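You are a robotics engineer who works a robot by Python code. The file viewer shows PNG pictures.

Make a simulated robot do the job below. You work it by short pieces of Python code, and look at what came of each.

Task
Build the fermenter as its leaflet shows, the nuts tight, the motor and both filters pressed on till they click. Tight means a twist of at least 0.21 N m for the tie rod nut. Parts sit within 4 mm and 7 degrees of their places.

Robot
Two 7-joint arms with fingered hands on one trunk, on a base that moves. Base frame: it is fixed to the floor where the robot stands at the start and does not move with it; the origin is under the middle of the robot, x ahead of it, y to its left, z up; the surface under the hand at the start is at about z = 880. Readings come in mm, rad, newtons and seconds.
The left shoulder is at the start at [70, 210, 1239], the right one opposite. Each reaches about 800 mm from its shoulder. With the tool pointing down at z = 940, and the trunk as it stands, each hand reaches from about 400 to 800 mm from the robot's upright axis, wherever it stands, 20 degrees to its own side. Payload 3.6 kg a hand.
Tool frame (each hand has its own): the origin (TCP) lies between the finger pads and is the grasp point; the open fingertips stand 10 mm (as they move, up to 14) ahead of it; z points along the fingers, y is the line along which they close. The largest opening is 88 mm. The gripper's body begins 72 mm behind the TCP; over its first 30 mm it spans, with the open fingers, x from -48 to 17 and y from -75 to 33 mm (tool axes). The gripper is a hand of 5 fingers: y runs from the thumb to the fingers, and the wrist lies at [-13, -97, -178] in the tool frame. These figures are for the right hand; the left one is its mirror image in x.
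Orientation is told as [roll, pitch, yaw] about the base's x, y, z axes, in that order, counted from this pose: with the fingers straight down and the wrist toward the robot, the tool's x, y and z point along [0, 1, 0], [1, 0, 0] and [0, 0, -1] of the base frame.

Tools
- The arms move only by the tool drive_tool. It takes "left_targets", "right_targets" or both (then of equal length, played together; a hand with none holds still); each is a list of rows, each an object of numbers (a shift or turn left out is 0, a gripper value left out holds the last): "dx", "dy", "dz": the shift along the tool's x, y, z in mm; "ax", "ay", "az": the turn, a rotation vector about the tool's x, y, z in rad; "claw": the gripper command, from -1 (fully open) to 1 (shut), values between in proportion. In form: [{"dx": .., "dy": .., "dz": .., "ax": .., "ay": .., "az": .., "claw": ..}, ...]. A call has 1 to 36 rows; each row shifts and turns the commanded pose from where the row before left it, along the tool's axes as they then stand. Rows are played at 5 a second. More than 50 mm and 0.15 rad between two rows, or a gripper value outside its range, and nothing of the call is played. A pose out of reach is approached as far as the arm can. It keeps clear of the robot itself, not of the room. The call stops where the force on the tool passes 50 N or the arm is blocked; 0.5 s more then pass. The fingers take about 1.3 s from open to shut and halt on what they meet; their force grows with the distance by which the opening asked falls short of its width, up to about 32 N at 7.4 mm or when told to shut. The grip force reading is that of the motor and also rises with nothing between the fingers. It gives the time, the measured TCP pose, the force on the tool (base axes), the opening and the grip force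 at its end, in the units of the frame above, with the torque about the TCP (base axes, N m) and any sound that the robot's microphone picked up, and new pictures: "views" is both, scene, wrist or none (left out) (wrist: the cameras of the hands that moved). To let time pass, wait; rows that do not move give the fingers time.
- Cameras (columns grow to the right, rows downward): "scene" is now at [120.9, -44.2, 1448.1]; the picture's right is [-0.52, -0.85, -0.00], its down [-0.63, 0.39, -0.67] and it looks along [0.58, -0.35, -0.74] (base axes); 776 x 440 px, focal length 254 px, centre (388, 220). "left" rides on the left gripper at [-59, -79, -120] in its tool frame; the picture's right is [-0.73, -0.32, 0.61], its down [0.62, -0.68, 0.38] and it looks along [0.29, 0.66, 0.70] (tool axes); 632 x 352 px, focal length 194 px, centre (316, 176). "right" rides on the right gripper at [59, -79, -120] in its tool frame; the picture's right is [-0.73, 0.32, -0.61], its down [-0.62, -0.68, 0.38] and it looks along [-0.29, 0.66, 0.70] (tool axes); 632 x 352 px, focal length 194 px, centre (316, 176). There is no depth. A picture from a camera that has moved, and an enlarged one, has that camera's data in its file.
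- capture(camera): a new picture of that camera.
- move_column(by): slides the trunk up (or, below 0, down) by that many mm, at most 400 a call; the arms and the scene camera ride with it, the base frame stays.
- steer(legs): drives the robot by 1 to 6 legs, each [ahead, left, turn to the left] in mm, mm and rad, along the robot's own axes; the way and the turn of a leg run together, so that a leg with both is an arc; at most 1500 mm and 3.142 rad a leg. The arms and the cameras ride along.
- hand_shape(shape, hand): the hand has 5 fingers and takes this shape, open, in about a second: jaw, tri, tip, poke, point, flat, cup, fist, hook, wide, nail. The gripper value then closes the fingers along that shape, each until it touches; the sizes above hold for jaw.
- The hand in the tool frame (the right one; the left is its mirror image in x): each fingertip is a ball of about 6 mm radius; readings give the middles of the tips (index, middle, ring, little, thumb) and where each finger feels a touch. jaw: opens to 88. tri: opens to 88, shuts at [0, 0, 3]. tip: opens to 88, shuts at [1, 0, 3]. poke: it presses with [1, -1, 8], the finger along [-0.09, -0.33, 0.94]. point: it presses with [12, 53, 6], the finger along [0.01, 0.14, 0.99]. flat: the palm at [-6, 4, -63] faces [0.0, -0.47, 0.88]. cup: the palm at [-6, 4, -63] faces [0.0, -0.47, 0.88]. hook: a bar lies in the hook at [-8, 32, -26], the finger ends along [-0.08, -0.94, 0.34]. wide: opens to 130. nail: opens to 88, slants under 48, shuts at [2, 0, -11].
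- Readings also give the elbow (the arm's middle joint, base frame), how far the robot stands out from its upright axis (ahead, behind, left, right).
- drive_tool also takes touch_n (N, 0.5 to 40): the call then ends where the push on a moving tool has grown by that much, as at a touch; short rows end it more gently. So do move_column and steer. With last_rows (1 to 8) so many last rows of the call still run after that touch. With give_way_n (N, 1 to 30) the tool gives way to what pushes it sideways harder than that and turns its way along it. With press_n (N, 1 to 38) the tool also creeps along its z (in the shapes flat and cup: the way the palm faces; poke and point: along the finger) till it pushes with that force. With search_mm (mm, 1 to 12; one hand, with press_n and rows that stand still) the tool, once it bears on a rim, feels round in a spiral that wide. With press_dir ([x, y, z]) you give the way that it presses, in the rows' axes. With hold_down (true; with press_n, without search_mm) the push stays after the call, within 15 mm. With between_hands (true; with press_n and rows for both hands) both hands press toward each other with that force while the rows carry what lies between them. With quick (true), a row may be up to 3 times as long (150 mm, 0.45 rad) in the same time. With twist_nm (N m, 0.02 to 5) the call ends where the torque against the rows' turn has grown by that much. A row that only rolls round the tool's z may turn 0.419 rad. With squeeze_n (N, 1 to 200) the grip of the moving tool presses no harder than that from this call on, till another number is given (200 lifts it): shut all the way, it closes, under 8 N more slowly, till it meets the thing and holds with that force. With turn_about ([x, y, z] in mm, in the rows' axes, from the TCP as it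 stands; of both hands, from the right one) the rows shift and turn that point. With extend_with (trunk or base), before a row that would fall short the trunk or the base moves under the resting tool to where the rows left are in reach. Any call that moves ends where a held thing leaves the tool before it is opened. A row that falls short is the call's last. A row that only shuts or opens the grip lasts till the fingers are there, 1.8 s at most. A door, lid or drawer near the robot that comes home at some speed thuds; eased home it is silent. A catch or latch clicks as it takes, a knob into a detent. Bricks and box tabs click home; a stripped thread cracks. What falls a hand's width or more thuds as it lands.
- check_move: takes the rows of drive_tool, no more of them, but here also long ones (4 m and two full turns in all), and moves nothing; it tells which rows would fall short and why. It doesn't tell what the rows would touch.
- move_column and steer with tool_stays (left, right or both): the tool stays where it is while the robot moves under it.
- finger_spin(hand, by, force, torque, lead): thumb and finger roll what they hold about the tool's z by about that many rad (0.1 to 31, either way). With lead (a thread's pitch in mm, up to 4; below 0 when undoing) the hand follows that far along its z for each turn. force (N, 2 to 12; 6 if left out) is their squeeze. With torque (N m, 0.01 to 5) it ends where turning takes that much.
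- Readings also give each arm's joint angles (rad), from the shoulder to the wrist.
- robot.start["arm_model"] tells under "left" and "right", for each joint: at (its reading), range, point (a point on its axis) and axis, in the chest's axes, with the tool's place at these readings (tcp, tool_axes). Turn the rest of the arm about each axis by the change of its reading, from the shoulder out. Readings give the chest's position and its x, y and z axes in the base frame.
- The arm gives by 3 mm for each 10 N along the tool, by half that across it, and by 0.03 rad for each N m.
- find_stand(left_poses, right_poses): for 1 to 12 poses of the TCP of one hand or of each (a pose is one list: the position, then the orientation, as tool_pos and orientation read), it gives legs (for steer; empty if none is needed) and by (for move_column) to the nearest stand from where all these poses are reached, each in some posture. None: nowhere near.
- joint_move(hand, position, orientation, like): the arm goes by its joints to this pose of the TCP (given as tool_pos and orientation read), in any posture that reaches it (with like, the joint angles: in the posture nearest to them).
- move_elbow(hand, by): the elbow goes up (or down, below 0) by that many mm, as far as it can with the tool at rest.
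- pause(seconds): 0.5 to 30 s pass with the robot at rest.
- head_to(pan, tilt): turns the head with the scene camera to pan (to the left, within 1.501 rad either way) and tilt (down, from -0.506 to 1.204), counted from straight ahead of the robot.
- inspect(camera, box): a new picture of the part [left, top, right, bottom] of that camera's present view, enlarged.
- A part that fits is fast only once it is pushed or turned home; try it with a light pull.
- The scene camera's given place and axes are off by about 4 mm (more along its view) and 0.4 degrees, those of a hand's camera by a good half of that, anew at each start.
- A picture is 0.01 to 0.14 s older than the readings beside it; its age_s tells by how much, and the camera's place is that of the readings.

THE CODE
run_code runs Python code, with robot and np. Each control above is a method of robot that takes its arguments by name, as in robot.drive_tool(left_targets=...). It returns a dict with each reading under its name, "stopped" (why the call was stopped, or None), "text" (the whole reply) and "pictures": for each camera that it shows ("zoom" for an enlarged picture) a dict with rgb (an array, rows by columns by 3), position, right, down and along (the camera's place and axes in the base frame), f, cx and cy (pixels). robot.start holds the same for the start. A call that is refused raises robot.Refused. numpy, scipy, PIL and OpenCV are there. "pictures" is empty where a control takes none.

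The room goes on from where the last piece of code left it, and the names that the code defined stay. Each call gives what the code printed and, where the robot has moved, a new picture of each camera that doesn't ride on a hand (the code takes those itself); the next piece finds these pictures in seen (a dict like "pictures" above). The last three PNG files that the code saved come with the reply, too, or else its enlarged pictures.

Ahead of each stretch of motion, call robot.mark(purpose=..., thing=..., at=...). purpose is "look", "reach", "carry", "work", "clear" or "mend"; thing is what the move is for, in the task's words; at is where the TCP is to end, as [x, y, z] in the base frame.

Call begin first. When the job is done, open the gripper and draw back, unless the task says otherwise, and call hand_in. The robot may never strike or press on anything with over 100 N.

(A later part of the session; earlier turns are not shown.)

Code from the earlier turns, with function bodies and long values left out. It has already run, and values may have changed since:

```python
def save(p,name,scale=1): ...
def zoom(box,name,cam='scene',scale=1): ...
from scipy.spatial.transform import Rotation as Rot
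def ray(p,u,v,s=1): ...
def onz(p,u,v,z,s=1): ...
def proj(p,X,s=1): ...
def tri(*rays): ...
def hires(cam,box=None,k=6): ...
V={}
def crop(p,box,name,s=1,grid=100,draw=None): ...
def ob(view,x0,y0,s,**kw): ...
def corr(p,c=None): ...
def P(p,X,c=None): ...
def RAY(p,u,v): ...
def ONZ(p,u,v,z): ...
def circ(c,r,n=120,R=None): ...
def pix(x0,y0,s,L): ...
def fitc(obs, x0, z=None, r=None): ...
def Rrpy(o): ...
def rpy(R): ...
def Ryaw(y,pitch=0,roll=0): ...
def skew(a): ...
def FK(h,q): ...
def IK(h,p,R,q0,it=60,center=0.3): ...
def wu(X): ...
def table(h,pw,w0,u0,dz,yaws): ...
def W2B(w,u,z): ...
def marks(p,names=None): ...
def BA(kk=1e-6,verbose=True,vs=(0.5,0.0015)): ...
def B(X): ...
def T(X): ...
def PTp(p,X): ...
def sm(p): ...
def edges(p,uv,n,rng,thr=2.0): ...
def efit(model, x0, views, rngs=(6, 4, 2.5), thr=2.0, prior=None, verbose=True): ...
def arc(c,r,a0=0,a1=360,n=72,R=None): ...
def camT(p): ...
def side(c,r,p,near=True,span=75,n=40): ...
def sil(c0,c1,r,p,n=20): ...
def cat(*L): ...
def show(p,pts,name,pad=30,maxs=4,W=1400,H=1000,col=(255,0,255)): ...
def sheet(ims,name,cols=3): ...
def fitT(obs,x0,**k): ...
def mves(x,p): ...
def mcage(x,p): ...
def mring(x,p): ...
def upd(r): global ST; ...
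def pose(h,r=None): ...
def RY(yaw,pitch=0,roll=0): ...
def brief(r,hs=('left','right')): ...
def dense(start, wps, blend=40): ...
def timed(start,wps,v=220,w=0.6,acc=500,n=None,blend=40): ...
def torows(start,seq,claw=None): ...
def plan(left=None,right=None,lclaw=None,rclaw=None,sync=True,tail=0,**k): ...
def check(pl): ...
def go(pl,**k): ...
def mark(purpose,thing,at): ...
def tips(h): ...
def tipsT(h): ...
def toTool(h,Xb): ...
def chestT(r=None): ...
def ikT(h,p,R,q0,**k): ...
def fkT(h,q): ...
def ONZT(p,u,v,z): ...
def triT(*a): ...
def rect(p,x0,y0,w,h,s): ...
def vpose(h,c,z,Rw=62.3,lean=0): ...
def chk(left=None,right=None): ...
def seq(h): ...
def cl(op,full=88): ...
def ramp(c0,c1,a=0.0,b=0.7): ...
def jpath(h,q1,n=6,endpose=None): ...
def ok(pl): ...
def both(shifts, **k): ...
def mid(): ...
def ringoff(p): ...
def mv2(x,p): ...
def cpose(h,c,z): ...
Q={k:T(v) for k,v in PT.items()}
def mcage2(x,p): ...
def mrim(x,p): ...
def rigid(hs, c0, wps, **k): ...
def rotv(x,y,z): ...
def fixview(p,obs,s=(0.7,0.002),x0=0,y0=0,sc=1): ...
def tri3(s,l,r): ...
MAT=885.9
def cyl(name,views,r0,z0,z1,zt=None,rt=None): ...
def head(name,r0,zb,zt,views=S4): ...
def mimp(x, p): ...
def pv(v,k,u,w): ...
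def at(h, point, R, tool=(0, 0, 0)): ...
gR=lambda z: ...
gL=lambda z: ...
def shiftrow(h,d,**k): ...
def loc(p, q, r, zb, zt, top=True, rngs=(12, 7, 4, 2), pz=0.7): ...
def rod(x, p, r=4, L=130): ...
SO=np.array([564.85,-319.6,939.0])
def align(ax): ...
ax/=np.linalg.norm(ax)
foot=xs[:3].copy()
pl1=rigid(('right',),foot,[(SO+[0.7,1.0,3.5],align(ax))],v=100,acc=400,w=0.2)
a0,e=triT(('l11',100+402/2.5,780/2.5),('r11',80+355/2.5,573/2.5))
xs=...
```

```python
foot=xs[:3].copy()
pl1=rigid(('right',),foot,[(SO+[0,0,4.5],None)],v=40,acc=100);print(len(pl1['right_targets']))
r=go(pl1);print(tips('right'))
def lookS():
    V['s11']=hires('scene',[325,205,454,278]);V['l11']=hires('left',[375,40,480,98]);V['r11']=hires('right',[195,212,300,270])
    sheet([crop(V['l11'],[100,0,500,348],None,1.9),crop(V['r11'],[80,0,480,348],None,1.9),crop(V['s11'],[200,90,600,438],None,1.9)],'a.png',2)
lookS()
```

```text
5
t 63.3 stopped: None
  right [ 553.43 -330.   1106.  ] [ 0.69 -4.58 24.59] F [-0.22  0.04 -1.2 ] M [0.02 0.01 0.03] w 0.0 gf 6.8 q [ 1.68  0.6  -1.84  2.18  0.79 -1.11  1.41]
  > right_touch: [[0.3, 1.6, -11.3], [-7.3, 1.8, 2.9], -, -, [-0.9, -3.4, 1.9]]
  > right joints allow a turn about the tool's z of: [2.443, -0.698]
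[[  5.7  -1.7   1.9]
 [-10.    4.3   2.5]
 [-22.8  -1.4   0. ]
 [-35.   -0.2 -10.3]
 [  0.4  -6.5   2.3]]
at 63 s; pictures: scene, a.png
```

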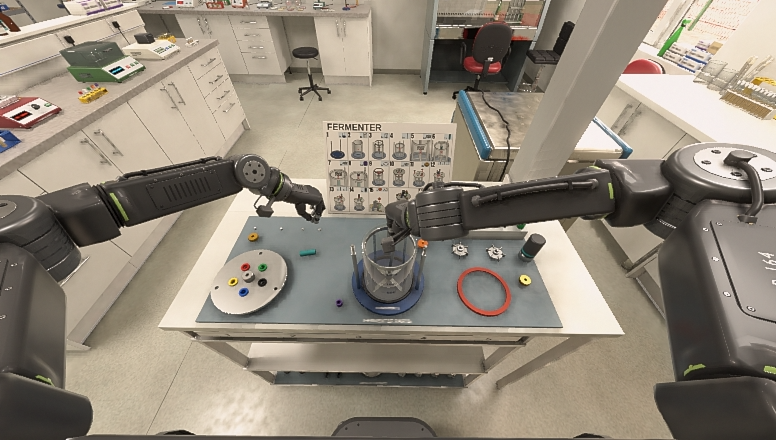

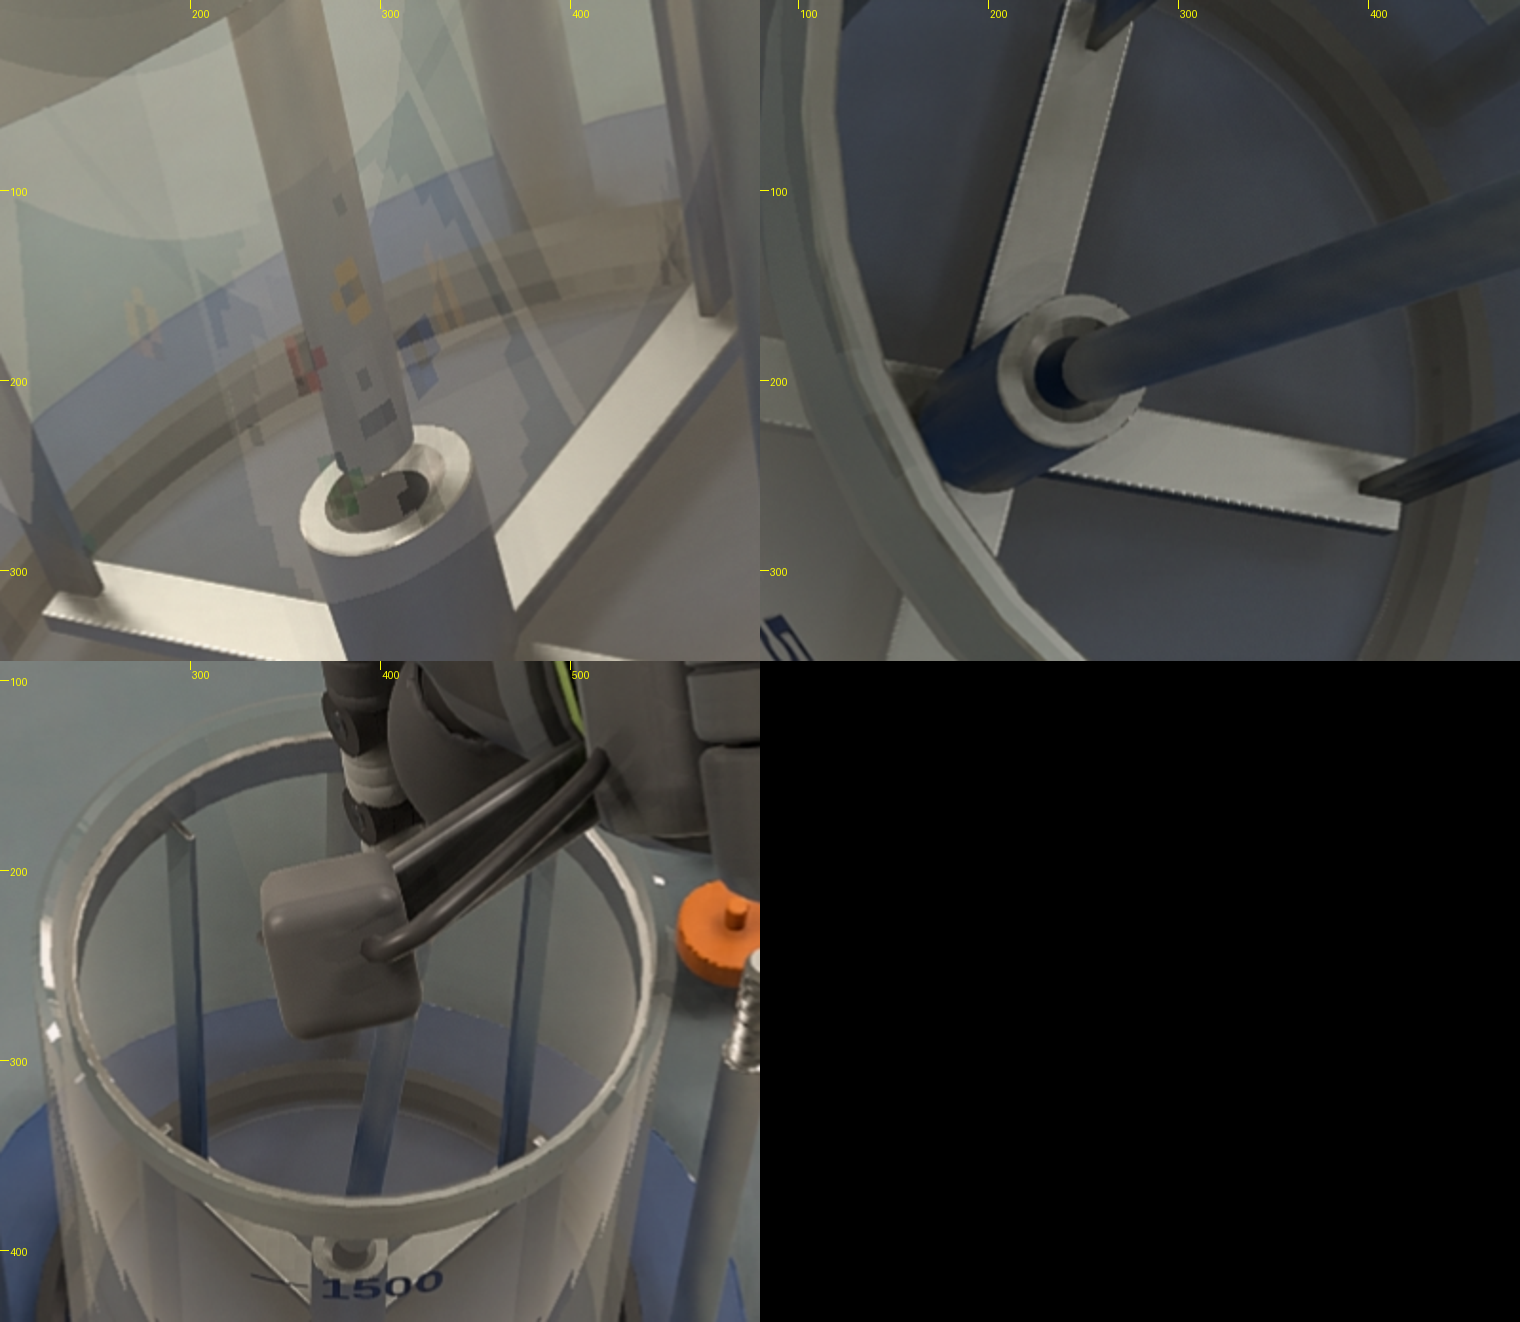

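```python
ax=np.array([xs[3]-xs[0],xs[4]-xs[1],120.]);ax/=np.linalg.norm(ax)
foot=SO+[0,0,4.0];print(pose('right')[0]-foot)
mark('work','stirrer shaft',SO+[0,0,131])
pl1=rigid(('right',),foot,[(SO+[0,0,-4],np.eye(3),1),(SO+[0,0,-8],align(ax),1),(SO+[0,0,-35],None)],v=24,acc=150,w=0.13);print(len(pl1['right_targets']))
r=go(pl1,touch_n=3);print(tips('right'))
lookS()
```

```text
[-11.42 -10.4  163.  ]
12
t 66.3 stopped: stopped in row 12 (right hand): the force on the tool changed by as much as was asked; the commanded pose now lies on the row's line, as far along as the tool got
  right [ 564.26 -316.6  1073.6 ] [-2.18  0.46 24.76] F [-0.86 -0.98 -0.4 ] M [ 0.02 -0.02 -0.01] w 0.0 gf 6.9 q [ 1.64  0.48 -1.88  2.04  0.83 -1.13  1.36]
  > right_touch: [[0.4, 1.7, -11.2], [-6.3, 1.9, 4.5], -, -, [-1.1, -3.8, 2.0]]
  > right joints allow a turn about the tool's z of: [1.92, -2.443]
  > stopped in row 12 (right hand): the force on the tool changed by as much as was asked; the commanded pose now lies on the row's line, as far along as the tool got
[[  4.4  -2.4   1.8]
 [ -9.6   4.5   4. ]
 [-22.8  -1.4   0. ]
 [-35.   -0.2 -10.3]
 [ -0.3  -8.5   2.7]]
at 66 s; pictures: scene, a.png
```

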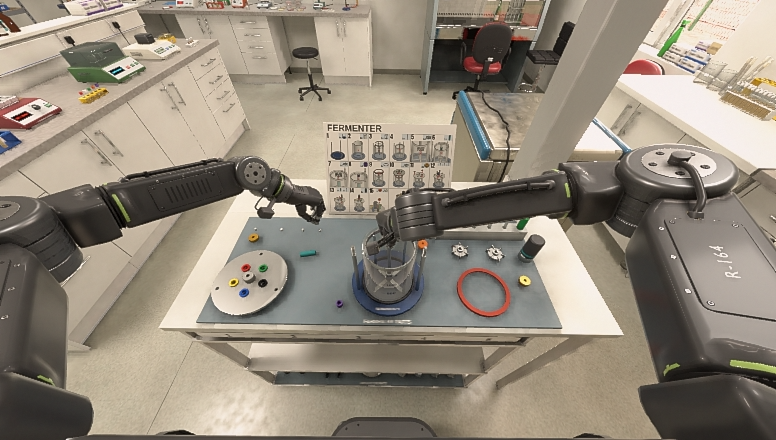

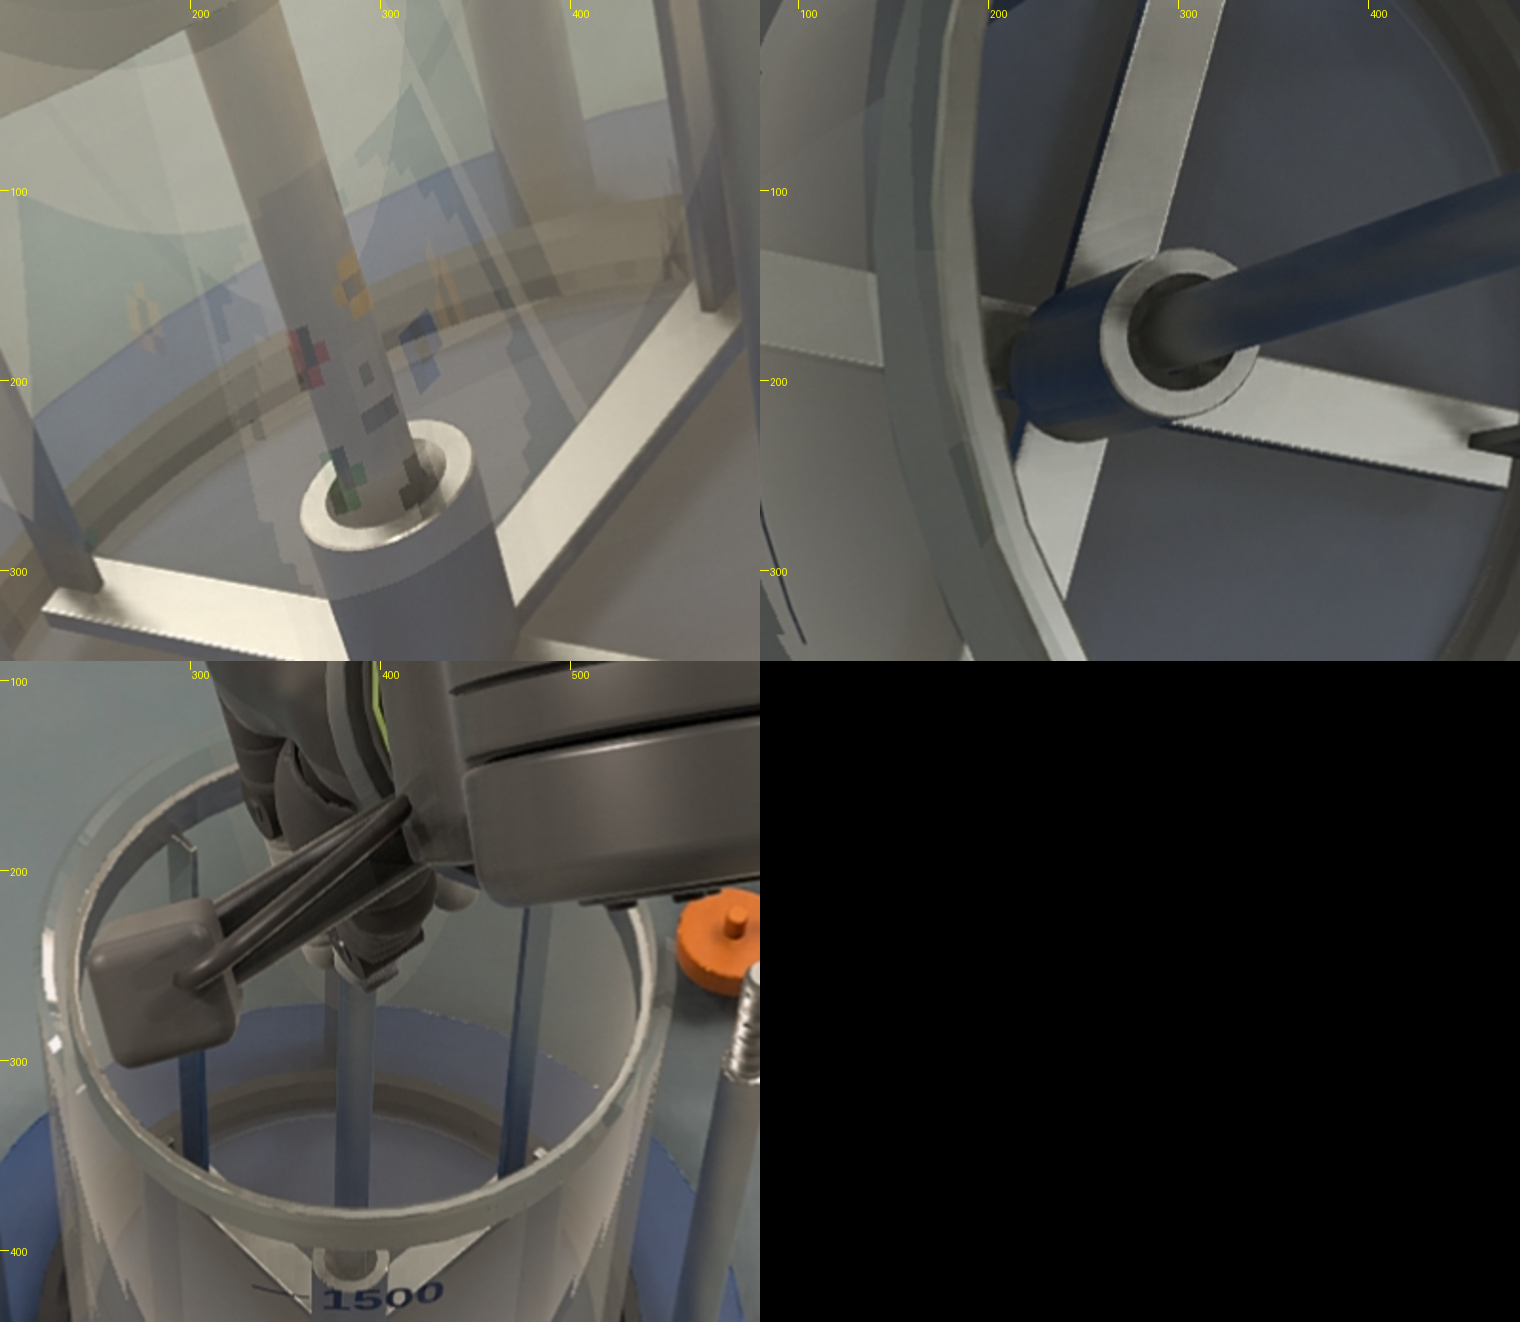

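```python
I1=np.array([668.9,-535.8]);I2=np.array([659.5,-641.8])
pR=pose('right')
pl1=plan(right=[(pR[0]+[0,0,55],pR[1],25),(np.array([640,-490,1110]),None,70),(np.r_[I1,985],RY(22))],v=220)
pl1['right_targets']=[dict(claw=cl(26))]+pl1['right_targets']
if ok(pl1):
    mark('reach','impeller',[*I1,985]);r=go(pl1)
    r=upd(robot.hand_shape(shape='tip',hand='right'));print(tips('right'),r['right_grip_width'])
    V['s12']=hires('scene',[325,200,455,320]);crop(V['s12'],[0,0,780,720],'a.png',1.3)
    V['r12']=hires('right',[200,110,410,320],k=5);crop(V['r12'],[0,0,1050,1050],'b.png',1,draw=marks(V['r12']))
```

```text
t 70.2 stopped: None
  right [ 666.8  -535.73  982.2 ] [-0.29  0.4  22.35] F [0.14 0.25 0.  ] M [0.01 0.   0.03] w 24.2 gf 0.0 q [ 1.49  0.89 -1.97  1.62  1.03 -0.55  0.71]
  > right joints allow a turn about the tool's z of: [2.094, 0.0]
[[  0.8  47.7   1.6]
 [ -6.9  -3.4 -35.6]
 [-21.1  -6.2 -43.6]
 [-30.8  -7.1 -47. ]
 [  0.5 -48.7   1.8]] 77.2
at 73 s; pictures: scene, a.png, b.png
```

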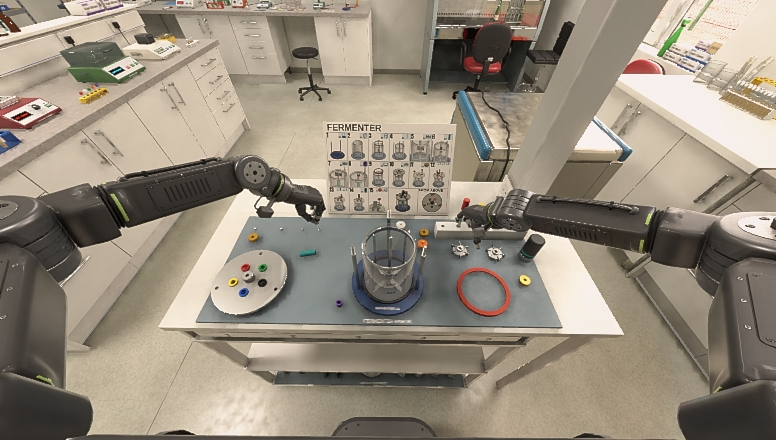

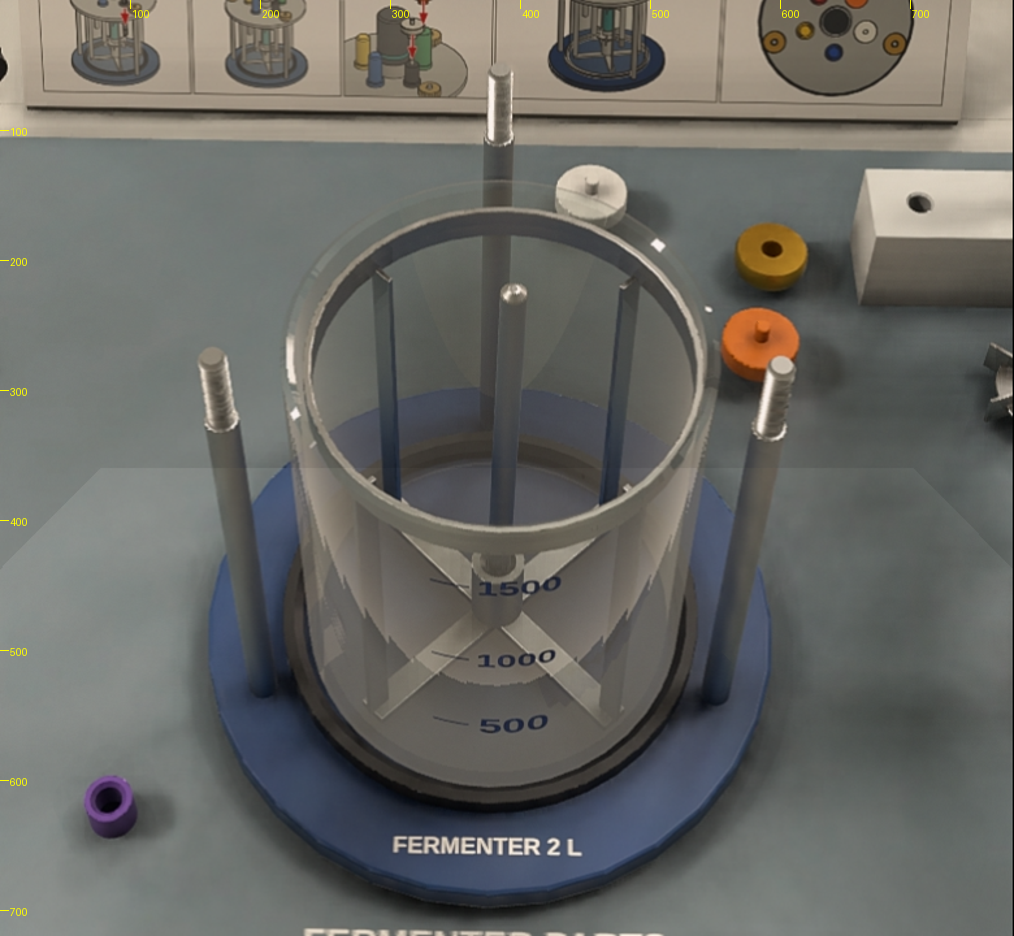

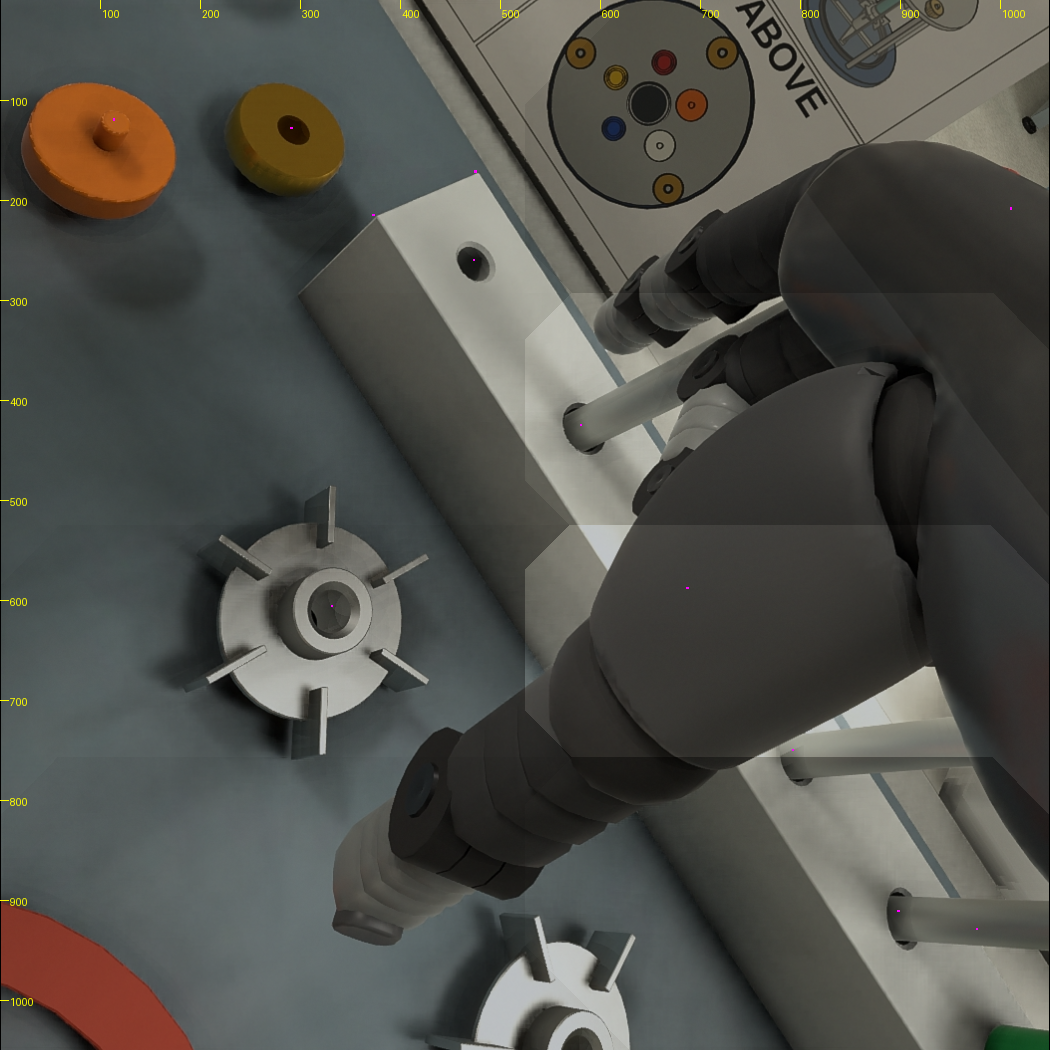

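```python
def toolray(h,p,u,v,xplane):
    o,d=RAY(p,u,v);o=toTool(h,o);d=pose(h)[1].T@T(d);return o+d*(xplane-o[0])/d[0]
for n,u,v,x in (('iPIP',690,245,9),('iDIP',633,288,7),('mPIP',700,368,-1),('mDIP',655,485,-1)): print(n,toolray('right',V['r12'],u,v,x))
fixview('s12',dict(rodA=(212,357),rodB=(500,71),rodC=(781,366),purple=(108,797),nutM=(772,249),rkS=(920,203)),sc=1.3)
V['l12']=hires('left',[290,0,450,90]);crop(V['l12'],[0,0,960,540],'a.png',1.5,draw=marks(V['l12']))
def shaftm(x,p): return sil([SO[0],SO[1],SO[2]]+(np.array([x[0],x[1],1084])-SO)*0.42,[SO[0],SO[1],SO[2]]+(np.array([x[0],x[1],1084])-SO)*0.96,4,p,25)
print(ONZT(V['s12'],514/1.3,290/1.3,1084))
```

```text
iPIP [  9.    38.55 -31.89]
iDIP [  7.    41.14 -14.54]
mPIP [ -1.    20.21 -30.56]
mDIP [ -1.    -1.77 -29.32]
fix scene before 1.5 after 0.5 [ 0.15 -0.02  0.2 ] [-0.05 -0.01  0.02]
[ 567.84 -322.2  1084.  ]
at 75 s; pictures: a.png
```

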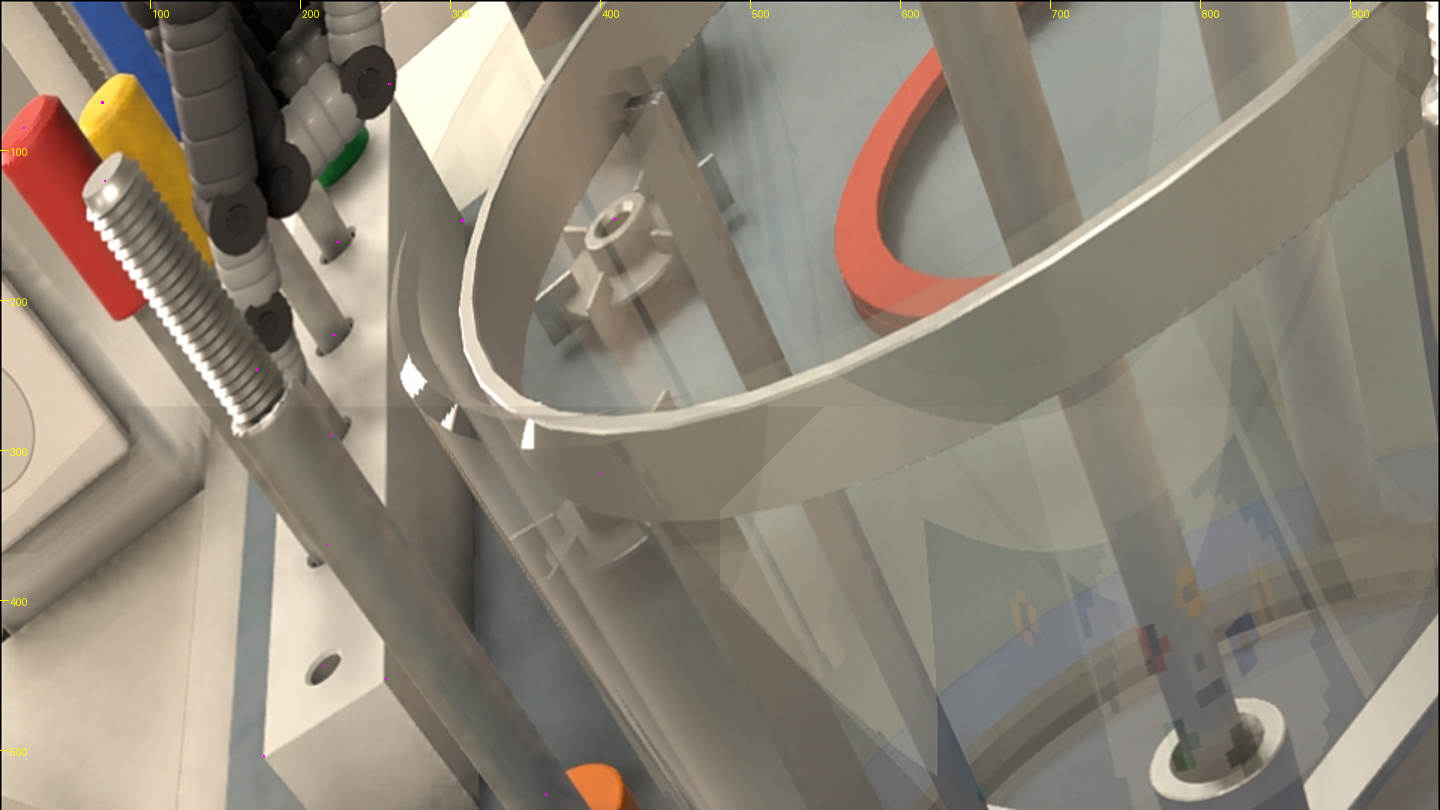

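```python
def Rlean(h,yaw,lam): return RY(yaw)@Rot.from_euler('y',lam if h=='right' else -lam,degrees=True).as_matrix()
PC={'right':np.array([0.6,0,3.0]),'left':np.array([-0.6,0,3.0])}
def pinch(h,point,yaw,lam=0): return at(h,point,Rlean(h,yaw,lam),PC[h])
def tube(x,p):
    d=np.array([np.cos(x[2]),np.sin(x[2]),0]);c=np.array([x[0],x[1],MAT+7.9]);return sil(c-d*21,c+d*21,7.9,p,20)
xt=efit(tube,[650.8,-74.2,np.radians(-80)],['s10'],prior=[5,.01,.2])
TD=np.array([np.cos(xt[2]),np.sin(xt[2]),0]);TC=np.array([xt[0],xt[1],MAT+7.9]);tyaw=np.degrees(xt[2])+90;print(tyaw)
TG=TC-TD*9
mark('mend','long spacer',TG+[0,0,30])
r=upd(robot.hand_shape(shape='tip',hand='left'));print(tips('left'),tips('right'))
pl1=plan(left=[(*pinch('left',TG+[0,0,70],tyaw,38),40),pinch('left',TG+[0,0,28],tyaw,38)],right=[(*pinch('right',[*I1,945],22,14),20),pinch('right',[*I1,917],22,14)],lclaw=ramp(-1,cl(30),0,.6),rclaw=ramp(-1,cl(24),0,.5),v=170)
if ok(pl1):
    mark('reach','impeller',[*I1,920]);r=go(pl1);print(tips('left'),tips('right'))
    V['l13']=hires('left',[285,170,390,280]);V['r13']=hires('right',[242,170,347,280])
    sheet([crop(V[v],[0,0,630,660],None,1.2,draw=marks(V[v])) for v in ('l13','r13')],'b.png',2)
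```

```text
n 40 inl 0.97 med 0.04 [650.5  -74.2   -1.38]
11.044666546061222
[[ -1.   44.4   3.4]
 [  7.1  -4.4 -38.8]
 [ 21.1  -7.3 -43.6]
 [ 29.8  -8.4 -49. ]
 [  0.2 -46.3   1.7]] [[  0.1  49.4   1.8]
 [ -6.3  -3.9 -38.9]
 [-20.1  -6.1 -45.4]
 [-31.1  -7.2 -51.8]
 [  0.5 -48.7   1.8]]
t 79.8 stopped: None
  left [648.49 -64.95 922.5 ] [-37.87   0.23  10.72] F [-0.    0.73 -0.3 ] M [ 0.03  0.01 -0.01] w 31.4 gf 0.1 q [ 1.41  0.92 -2.27  1.49  2.13  0.18  0.39]
  right [ 668.96 -538.54  922.2 ] [14.27 -0.34 21.89] F [0.01 0.32 0.2 ] M [-0.02  0.01  0.01] w 23.7 gf 0.1 q [ 1.27  0.83 -1.88  1.33  1.75 -0.33  0.04]
  > left joints allow a turn about the tool's z of: [0.0, 0.0]
  > right joints allow a turn about the tool's z of: [0.0, 0.0]
[[  0.   21.2   2.1]
 [  6.8  -3.  -40.7]
 [ 21.   -6.8 -45.5]
 [ 30.4  -7.5 -51.8]
 [ -0.8 -21.3   2.1]] [[ -0.6  18.1   3.1]
 [ -6.9  -3.2 -38.9]
 [-20.1  -6.1 -45.4]
 [-31.1  -7.2 -51.8]
 [  0.2 -18.6   2.6]]
at 80 s; pictures: scene, b.png
```

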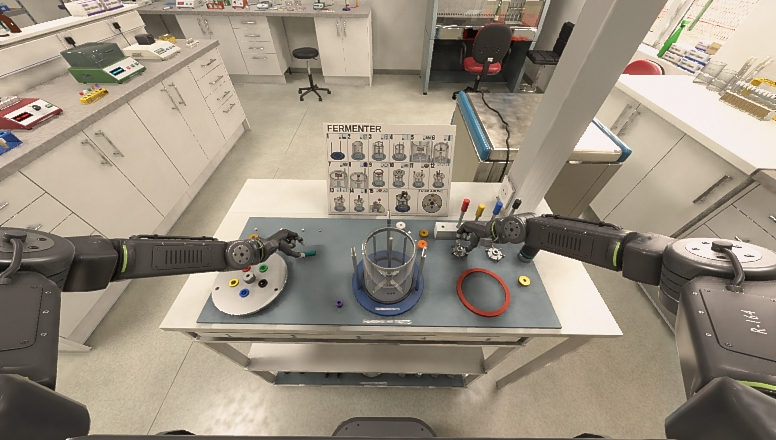

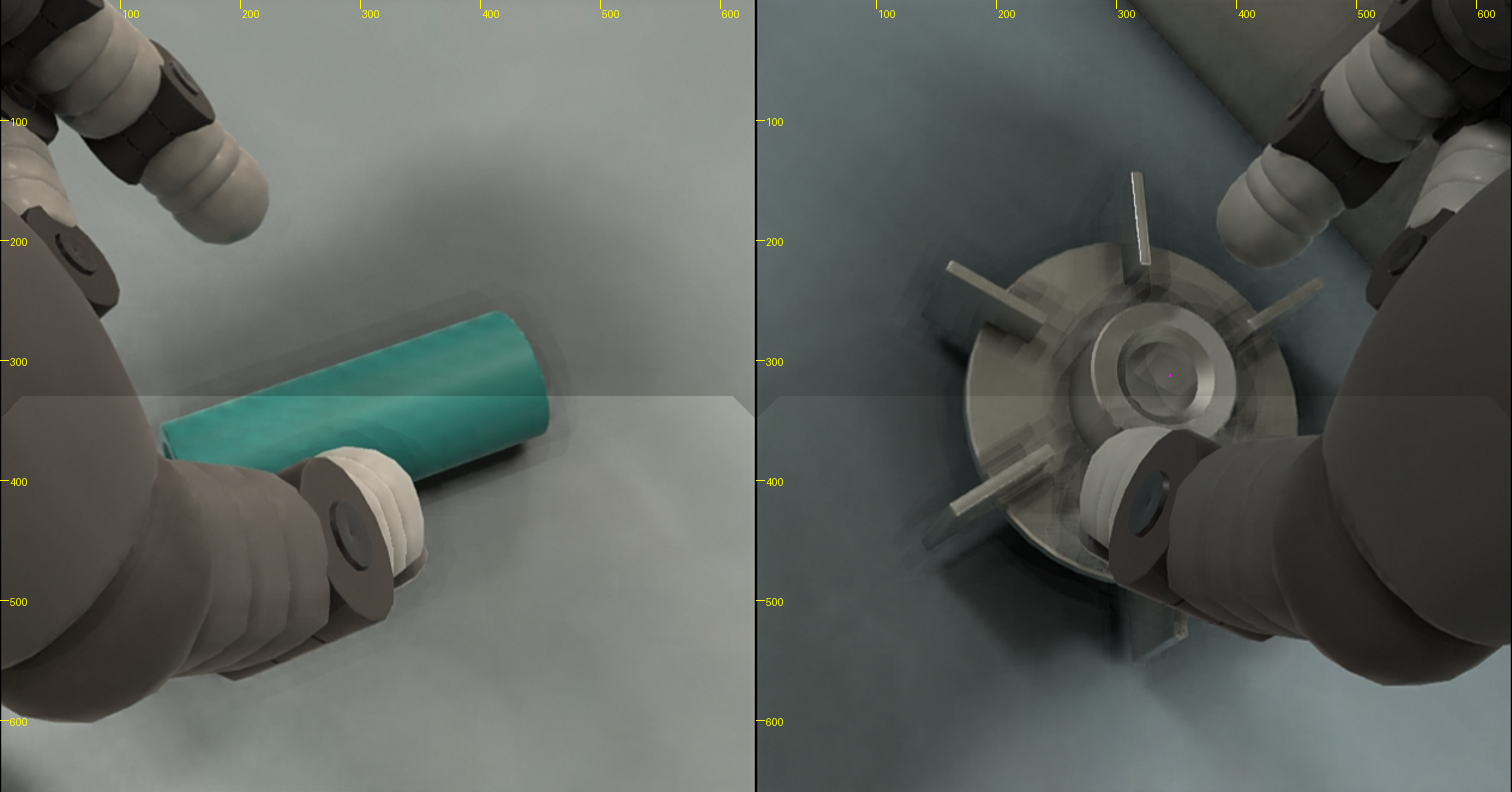

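```python
def locimp(p,c,ang):
    def m(x,p): return mimp([c[0]+x[0],c[1]+x[1],906.5+x[2],8.85,897.4+x[2],20.95,0,0,0,ang],p)
    return efit(m,[0,0,0],[p],rngs=(10,6,3,2),prior=[3,3,.25],thr=1),m
d,m=locimp(V['r13'],I1,-8)
o,dd=RAY(V['r13'],509/1.2,218/1.2);print('index seen at',toolray('right',V['r13'],509/1.2,218/1.2,0.0))
tgt=pinch('right',np.r_[I1+d[:2],902.3+d[2]],22,14)
p0=pose('right')[0];mid1=np.r_[tgt[0][:2],p0[2]-4]
mark('reach','impeller',tgt[0])
r=go(plan(right=[(mid1,tgt[1],3),tgt],v=22,acc=150),touch_n=1.5);print(tgt[0],tipsT('right')[[0,4]])
V['r13']=hires('right',[242,170,347,280]);d2,m=locimp(V['r13'],I1,-8)
print('hub top in tool',pose('right')[1].T@(np.r_[I1,906.5]+d2-pose('right')[0]))
crop(V['r13'],[0,0,630,660],'a.png',1.5,draw=[(PTp(V['r13'],m(d2,V['r13'])[0]),(255,0,255)),(PTp(V['r13'],tipsT('right')),(0,255,0))])
```

```text
n 46 inl 0.98 med 0.28 [-1.07  0.47  1.17]
index seen at [ 0.   20.29  6.53]
t 81.6 stopped: stopped in row 5 (right hand): the force on the tool changed by as much as was asked; the commanded pose now lies on the row's line, as far along as the tool got
  right [ 669.46 -534.86  907.4 ] [14.04  0.23 22.12] F [ 1.33 -0.66  1.3 ] M [ 0.02  0.01 -0.01] w 24.0 gf 0.0 q [ 1.24  0.8  -1.87  1.29  1.75 -0.33  0.02]
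  > right_touch: [[-1.2, 18.2, 8.9], -, -, -, -]
  > right joints allow a turn about the tool's z of: [0.0, 0.0]
  > stopped in row 5 (right hand): the force on the tool changed by as much as was asked; the commanded pose now lies on the row's line, as far along as the tool got
[ 668.32 -536.55  906.24] [[ 686.16 -527.89  904.17]
 [ 651.91 -541.1   905.  ]]
  n 45 inl 0.93 med 0.44 [-0.23  0.23 -0.05]
hub top in tool [-0.58 -0.99  0.84]
at 82 s; pictures: scene, a.png
```

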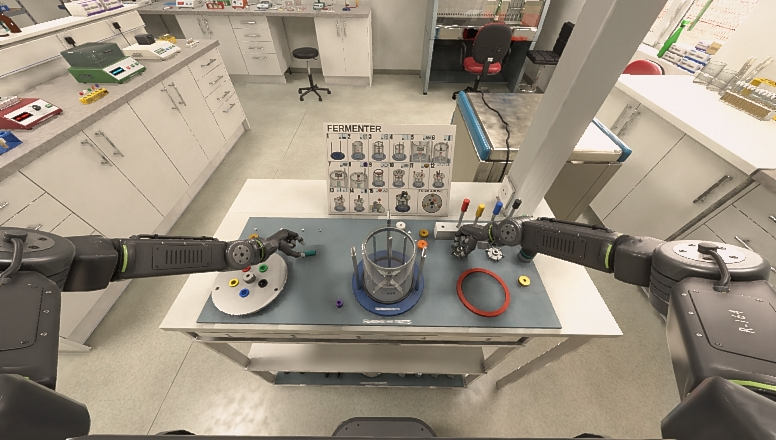

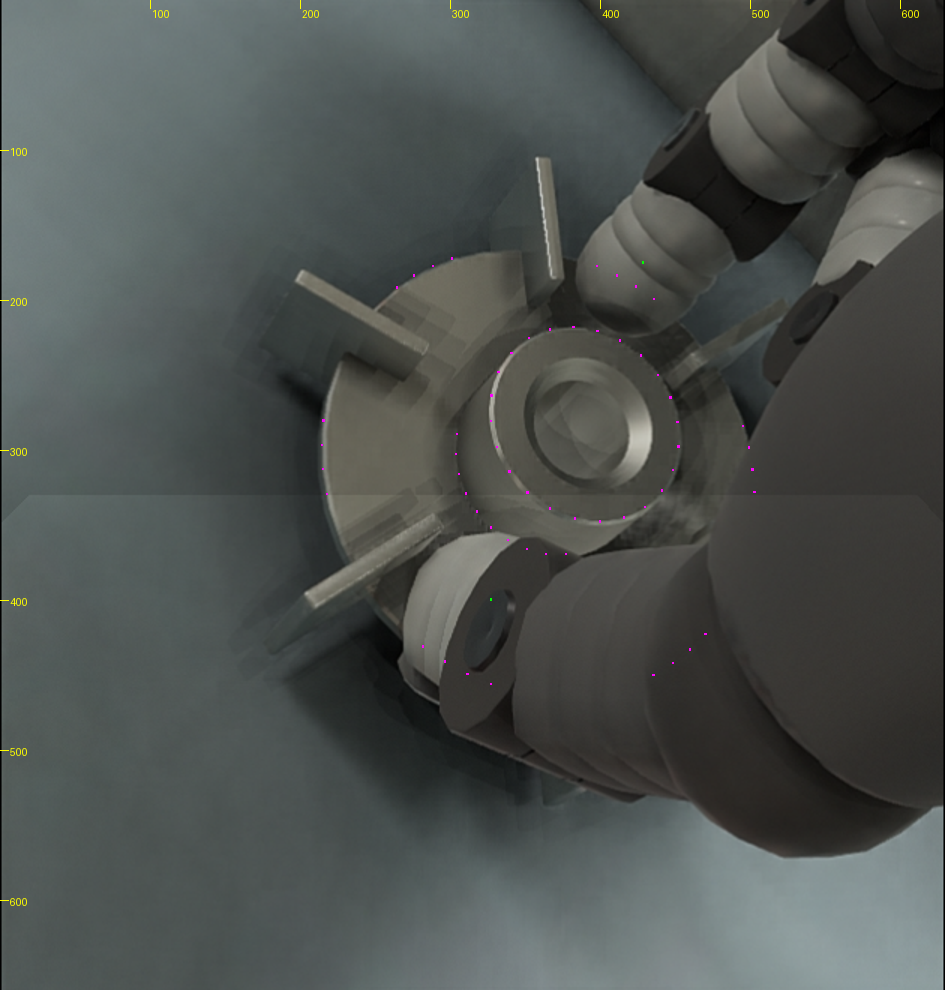

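```python
def feel(h):
    print('  tips',tips(h)[[0,4]].tolist())
r=go(dict(right_targets=[dict(dx=-0.7,dy=-0.6,dz=-0.2),dict(claw=1)]),squeeze_n=8);feel('right')
V['r13']=hires('right',[242,170,347,280]);d2,m=locimp(V['r13'],I1,-8)
print('hub top in tool',pose('right')[1].T@(np.r_[I1,906.5]+d2-pose('right')[0]))
crop(V['r13'],[0,0,630,660],'a.png',1.5,draw=[(PTp(V['r13'],m(d2,V['r13'])[0]),(255,0,255)),(PTp(V['r13'],tipsT('right')),(0,255,0))])
```

```text
t 82.5 stopped: None
  right [ 669.49 -534.96  907.6 ] [14.09  0.34 21.84] F [0.07 0.12 1.  ] M [-0.01  0.04  0.01] w 20.7 gf 8.1 q [ 1.24  0.8  -1.87  1.29  1.75 -0.33  0.02]
  > right_touch: [[-3.1, 17.9, 9.0], -, -, -, [-4.0, -18.2, 9.9]]
  > right joints allow a turn about the tool's z of: [0.0, 0.0]
  tips [[0.7, 17.6, 2.8], [0.1, -16.5, 3.5]]
  n 44 inl 0.91 med 0.35 [-0.18  0.33 -0.01]
hub top in tool [-0.46 -0.9   1.04]
at 82 s; pictures: scene, a.png
```

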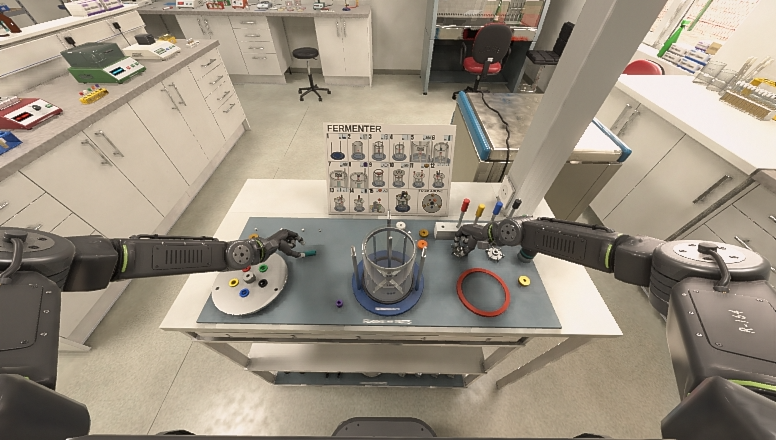

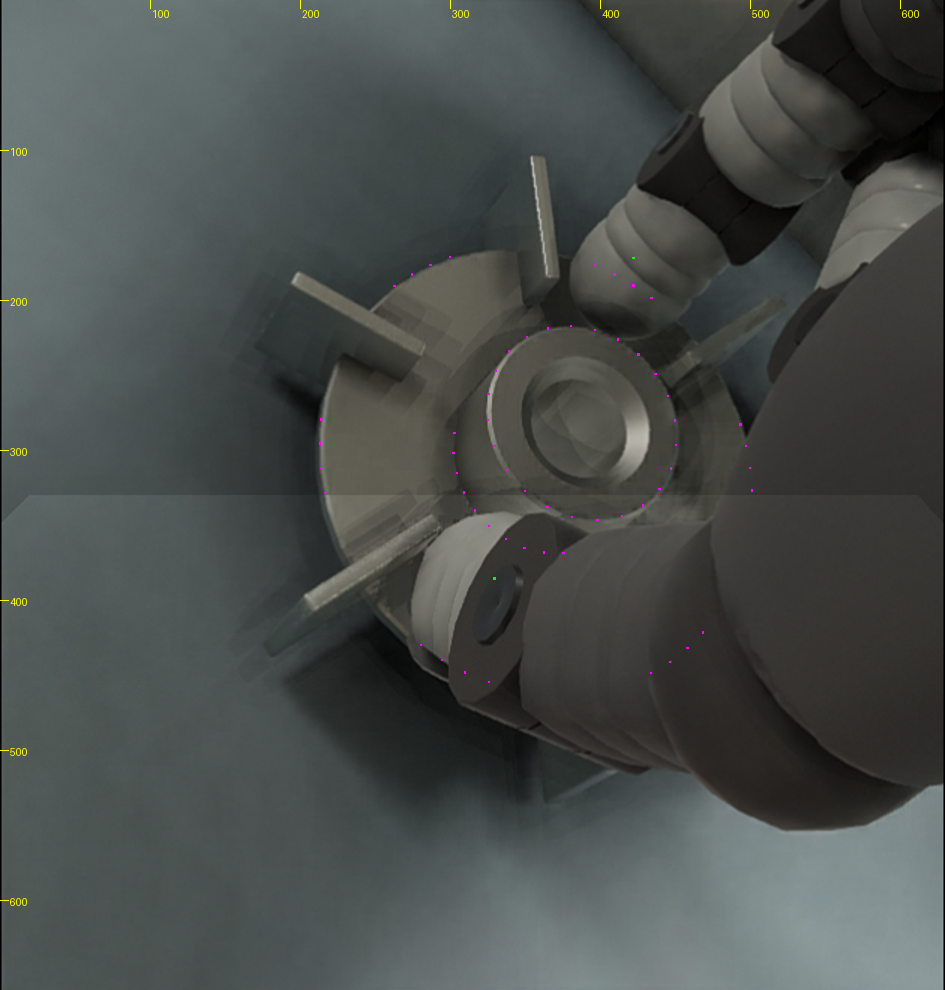

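```python
r=go(dict(right_targets=[shiftrow('right',[0,0,0.8],claw=1),dict(),dict()]));feel('right')
V['r13']=hires('right',[242,170,347,280]);d2,m=locimp(V['r13'],I1,-8)
print('hub top in tool',pose('right')[1].T@(np.r_[I1,906.5]+d2-pose('right')[0]))
crop(V['r13'],[0,0,630,660],'a.png',1.5,draw=[(PTp(V['r13'],m(d2,V['r13'])[0]),(255,0,255)),(PTp(V['r13'],tipsT('right')),(0,255,0))])
```

```text
t 83.4 stopped: None
  right [ 669.22 -535.45  907.8 ] [14.04  0.29 21.89] F [-0.45 -0.23  0.5 ] M [-0.   -0.02 -0.04] w 19.6 gf 8.5 q [ 1.24  0.81 -1.87  1.29  1.75 -0.33  0.02]
  > left_mean force: [0.05, 0.28, -0.17]
  > right_mean force: [-0.29, 0.25, 0.27]
  > right_touch: [[-3.8, 19.3, 9.2], -, -, -, [-4.0, -17.5, 8.9]]
  > right joints allow a turn about the tool's z of: [0.0, 0.0]
  tips [[1.0, 18.4, 3.4], [-0.2, -15.5, 3.6]]
  n 45 inl 0.87 med 0.26 [ 0.14  0.36 -0.01]
hub top in tool [-0.25 -0.15  1.29]
at 83 s; pictures: scene, a.png
```

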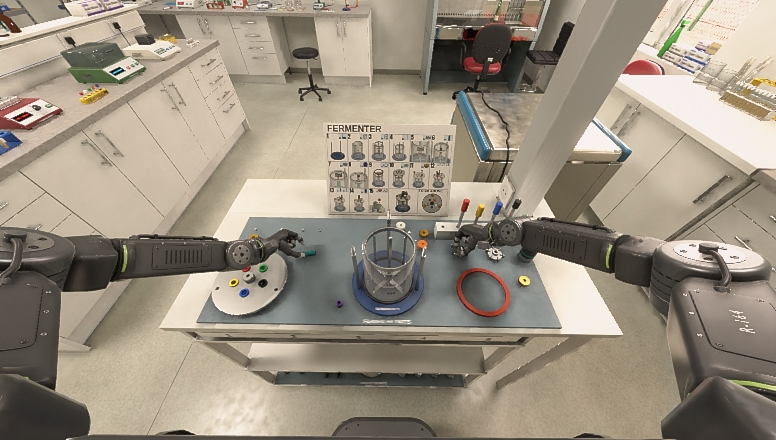

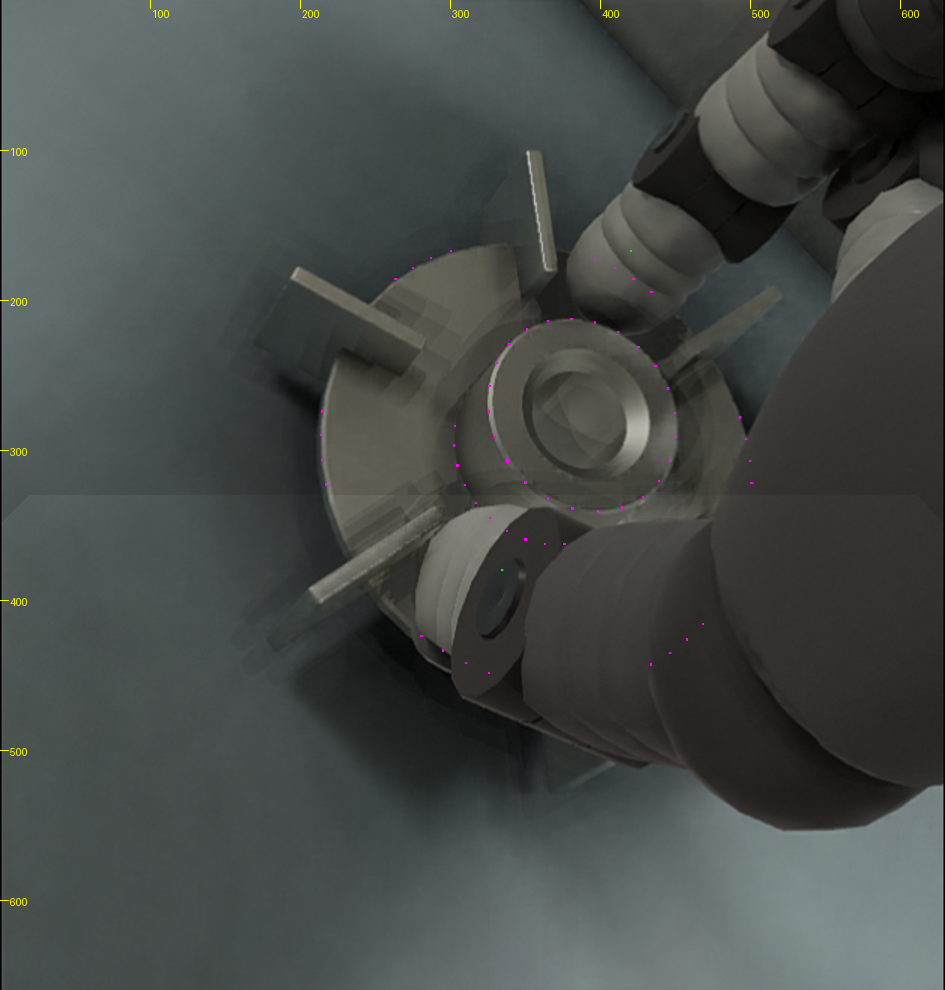

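```python
r=go(dict(right_targets=[dict(claw=1),dict(),dict()]),squeeze_n=15);feel('right')
V['r13']=hires('right',[242,170,347,280]);d2,m=locimp(V['r13'],I1,-8)
print('hub top in tool',pose('right')[1].T@(np.r_[I1,906.5]+d2-pose('right')[0]))
crop(V['r13'],[0,0,630,660],'a.png',1.5,draw=[(PTp(V['r13'],m(d2,V['r13'])[0]),(255,0,255)),(PTp(V['r13'],tipsT('right')),(0,255,0))])
```

```text
t 84.3 stopped: None
  right [ 668.11 -536.29  908.4 ] [14.04  0.29 21.89] F [ 1.    1.22 -0.1 ] M [ 0.03 -0.    0.  ] w 17.5 gf 14.8 q [ 1.24  0.81 -1.87  1.29  1.75 -0.33  0.02]
  > left_mean force: [0.13, -0.25, -0.15]
  > right_mean force: [-0.17, -0.39, 0.01]
  > right_touch: [[-4.4, 18.3, 9.6], -, -, -, [-5.9, -18.2, 9.2]]
  > right joints allow a turn about the tool's z of: [0.0, 0.0]
  tips [[-0.1, 16.7, 4.1], [-1.1, -15.6, 3.5]]
  n 42 inl 0.93 med 0.39 [-0.62 -0.42  1.57]
hub top in tool [-0.08  0.19  0.32]
at 84 s; pictures: scene, a.png
```

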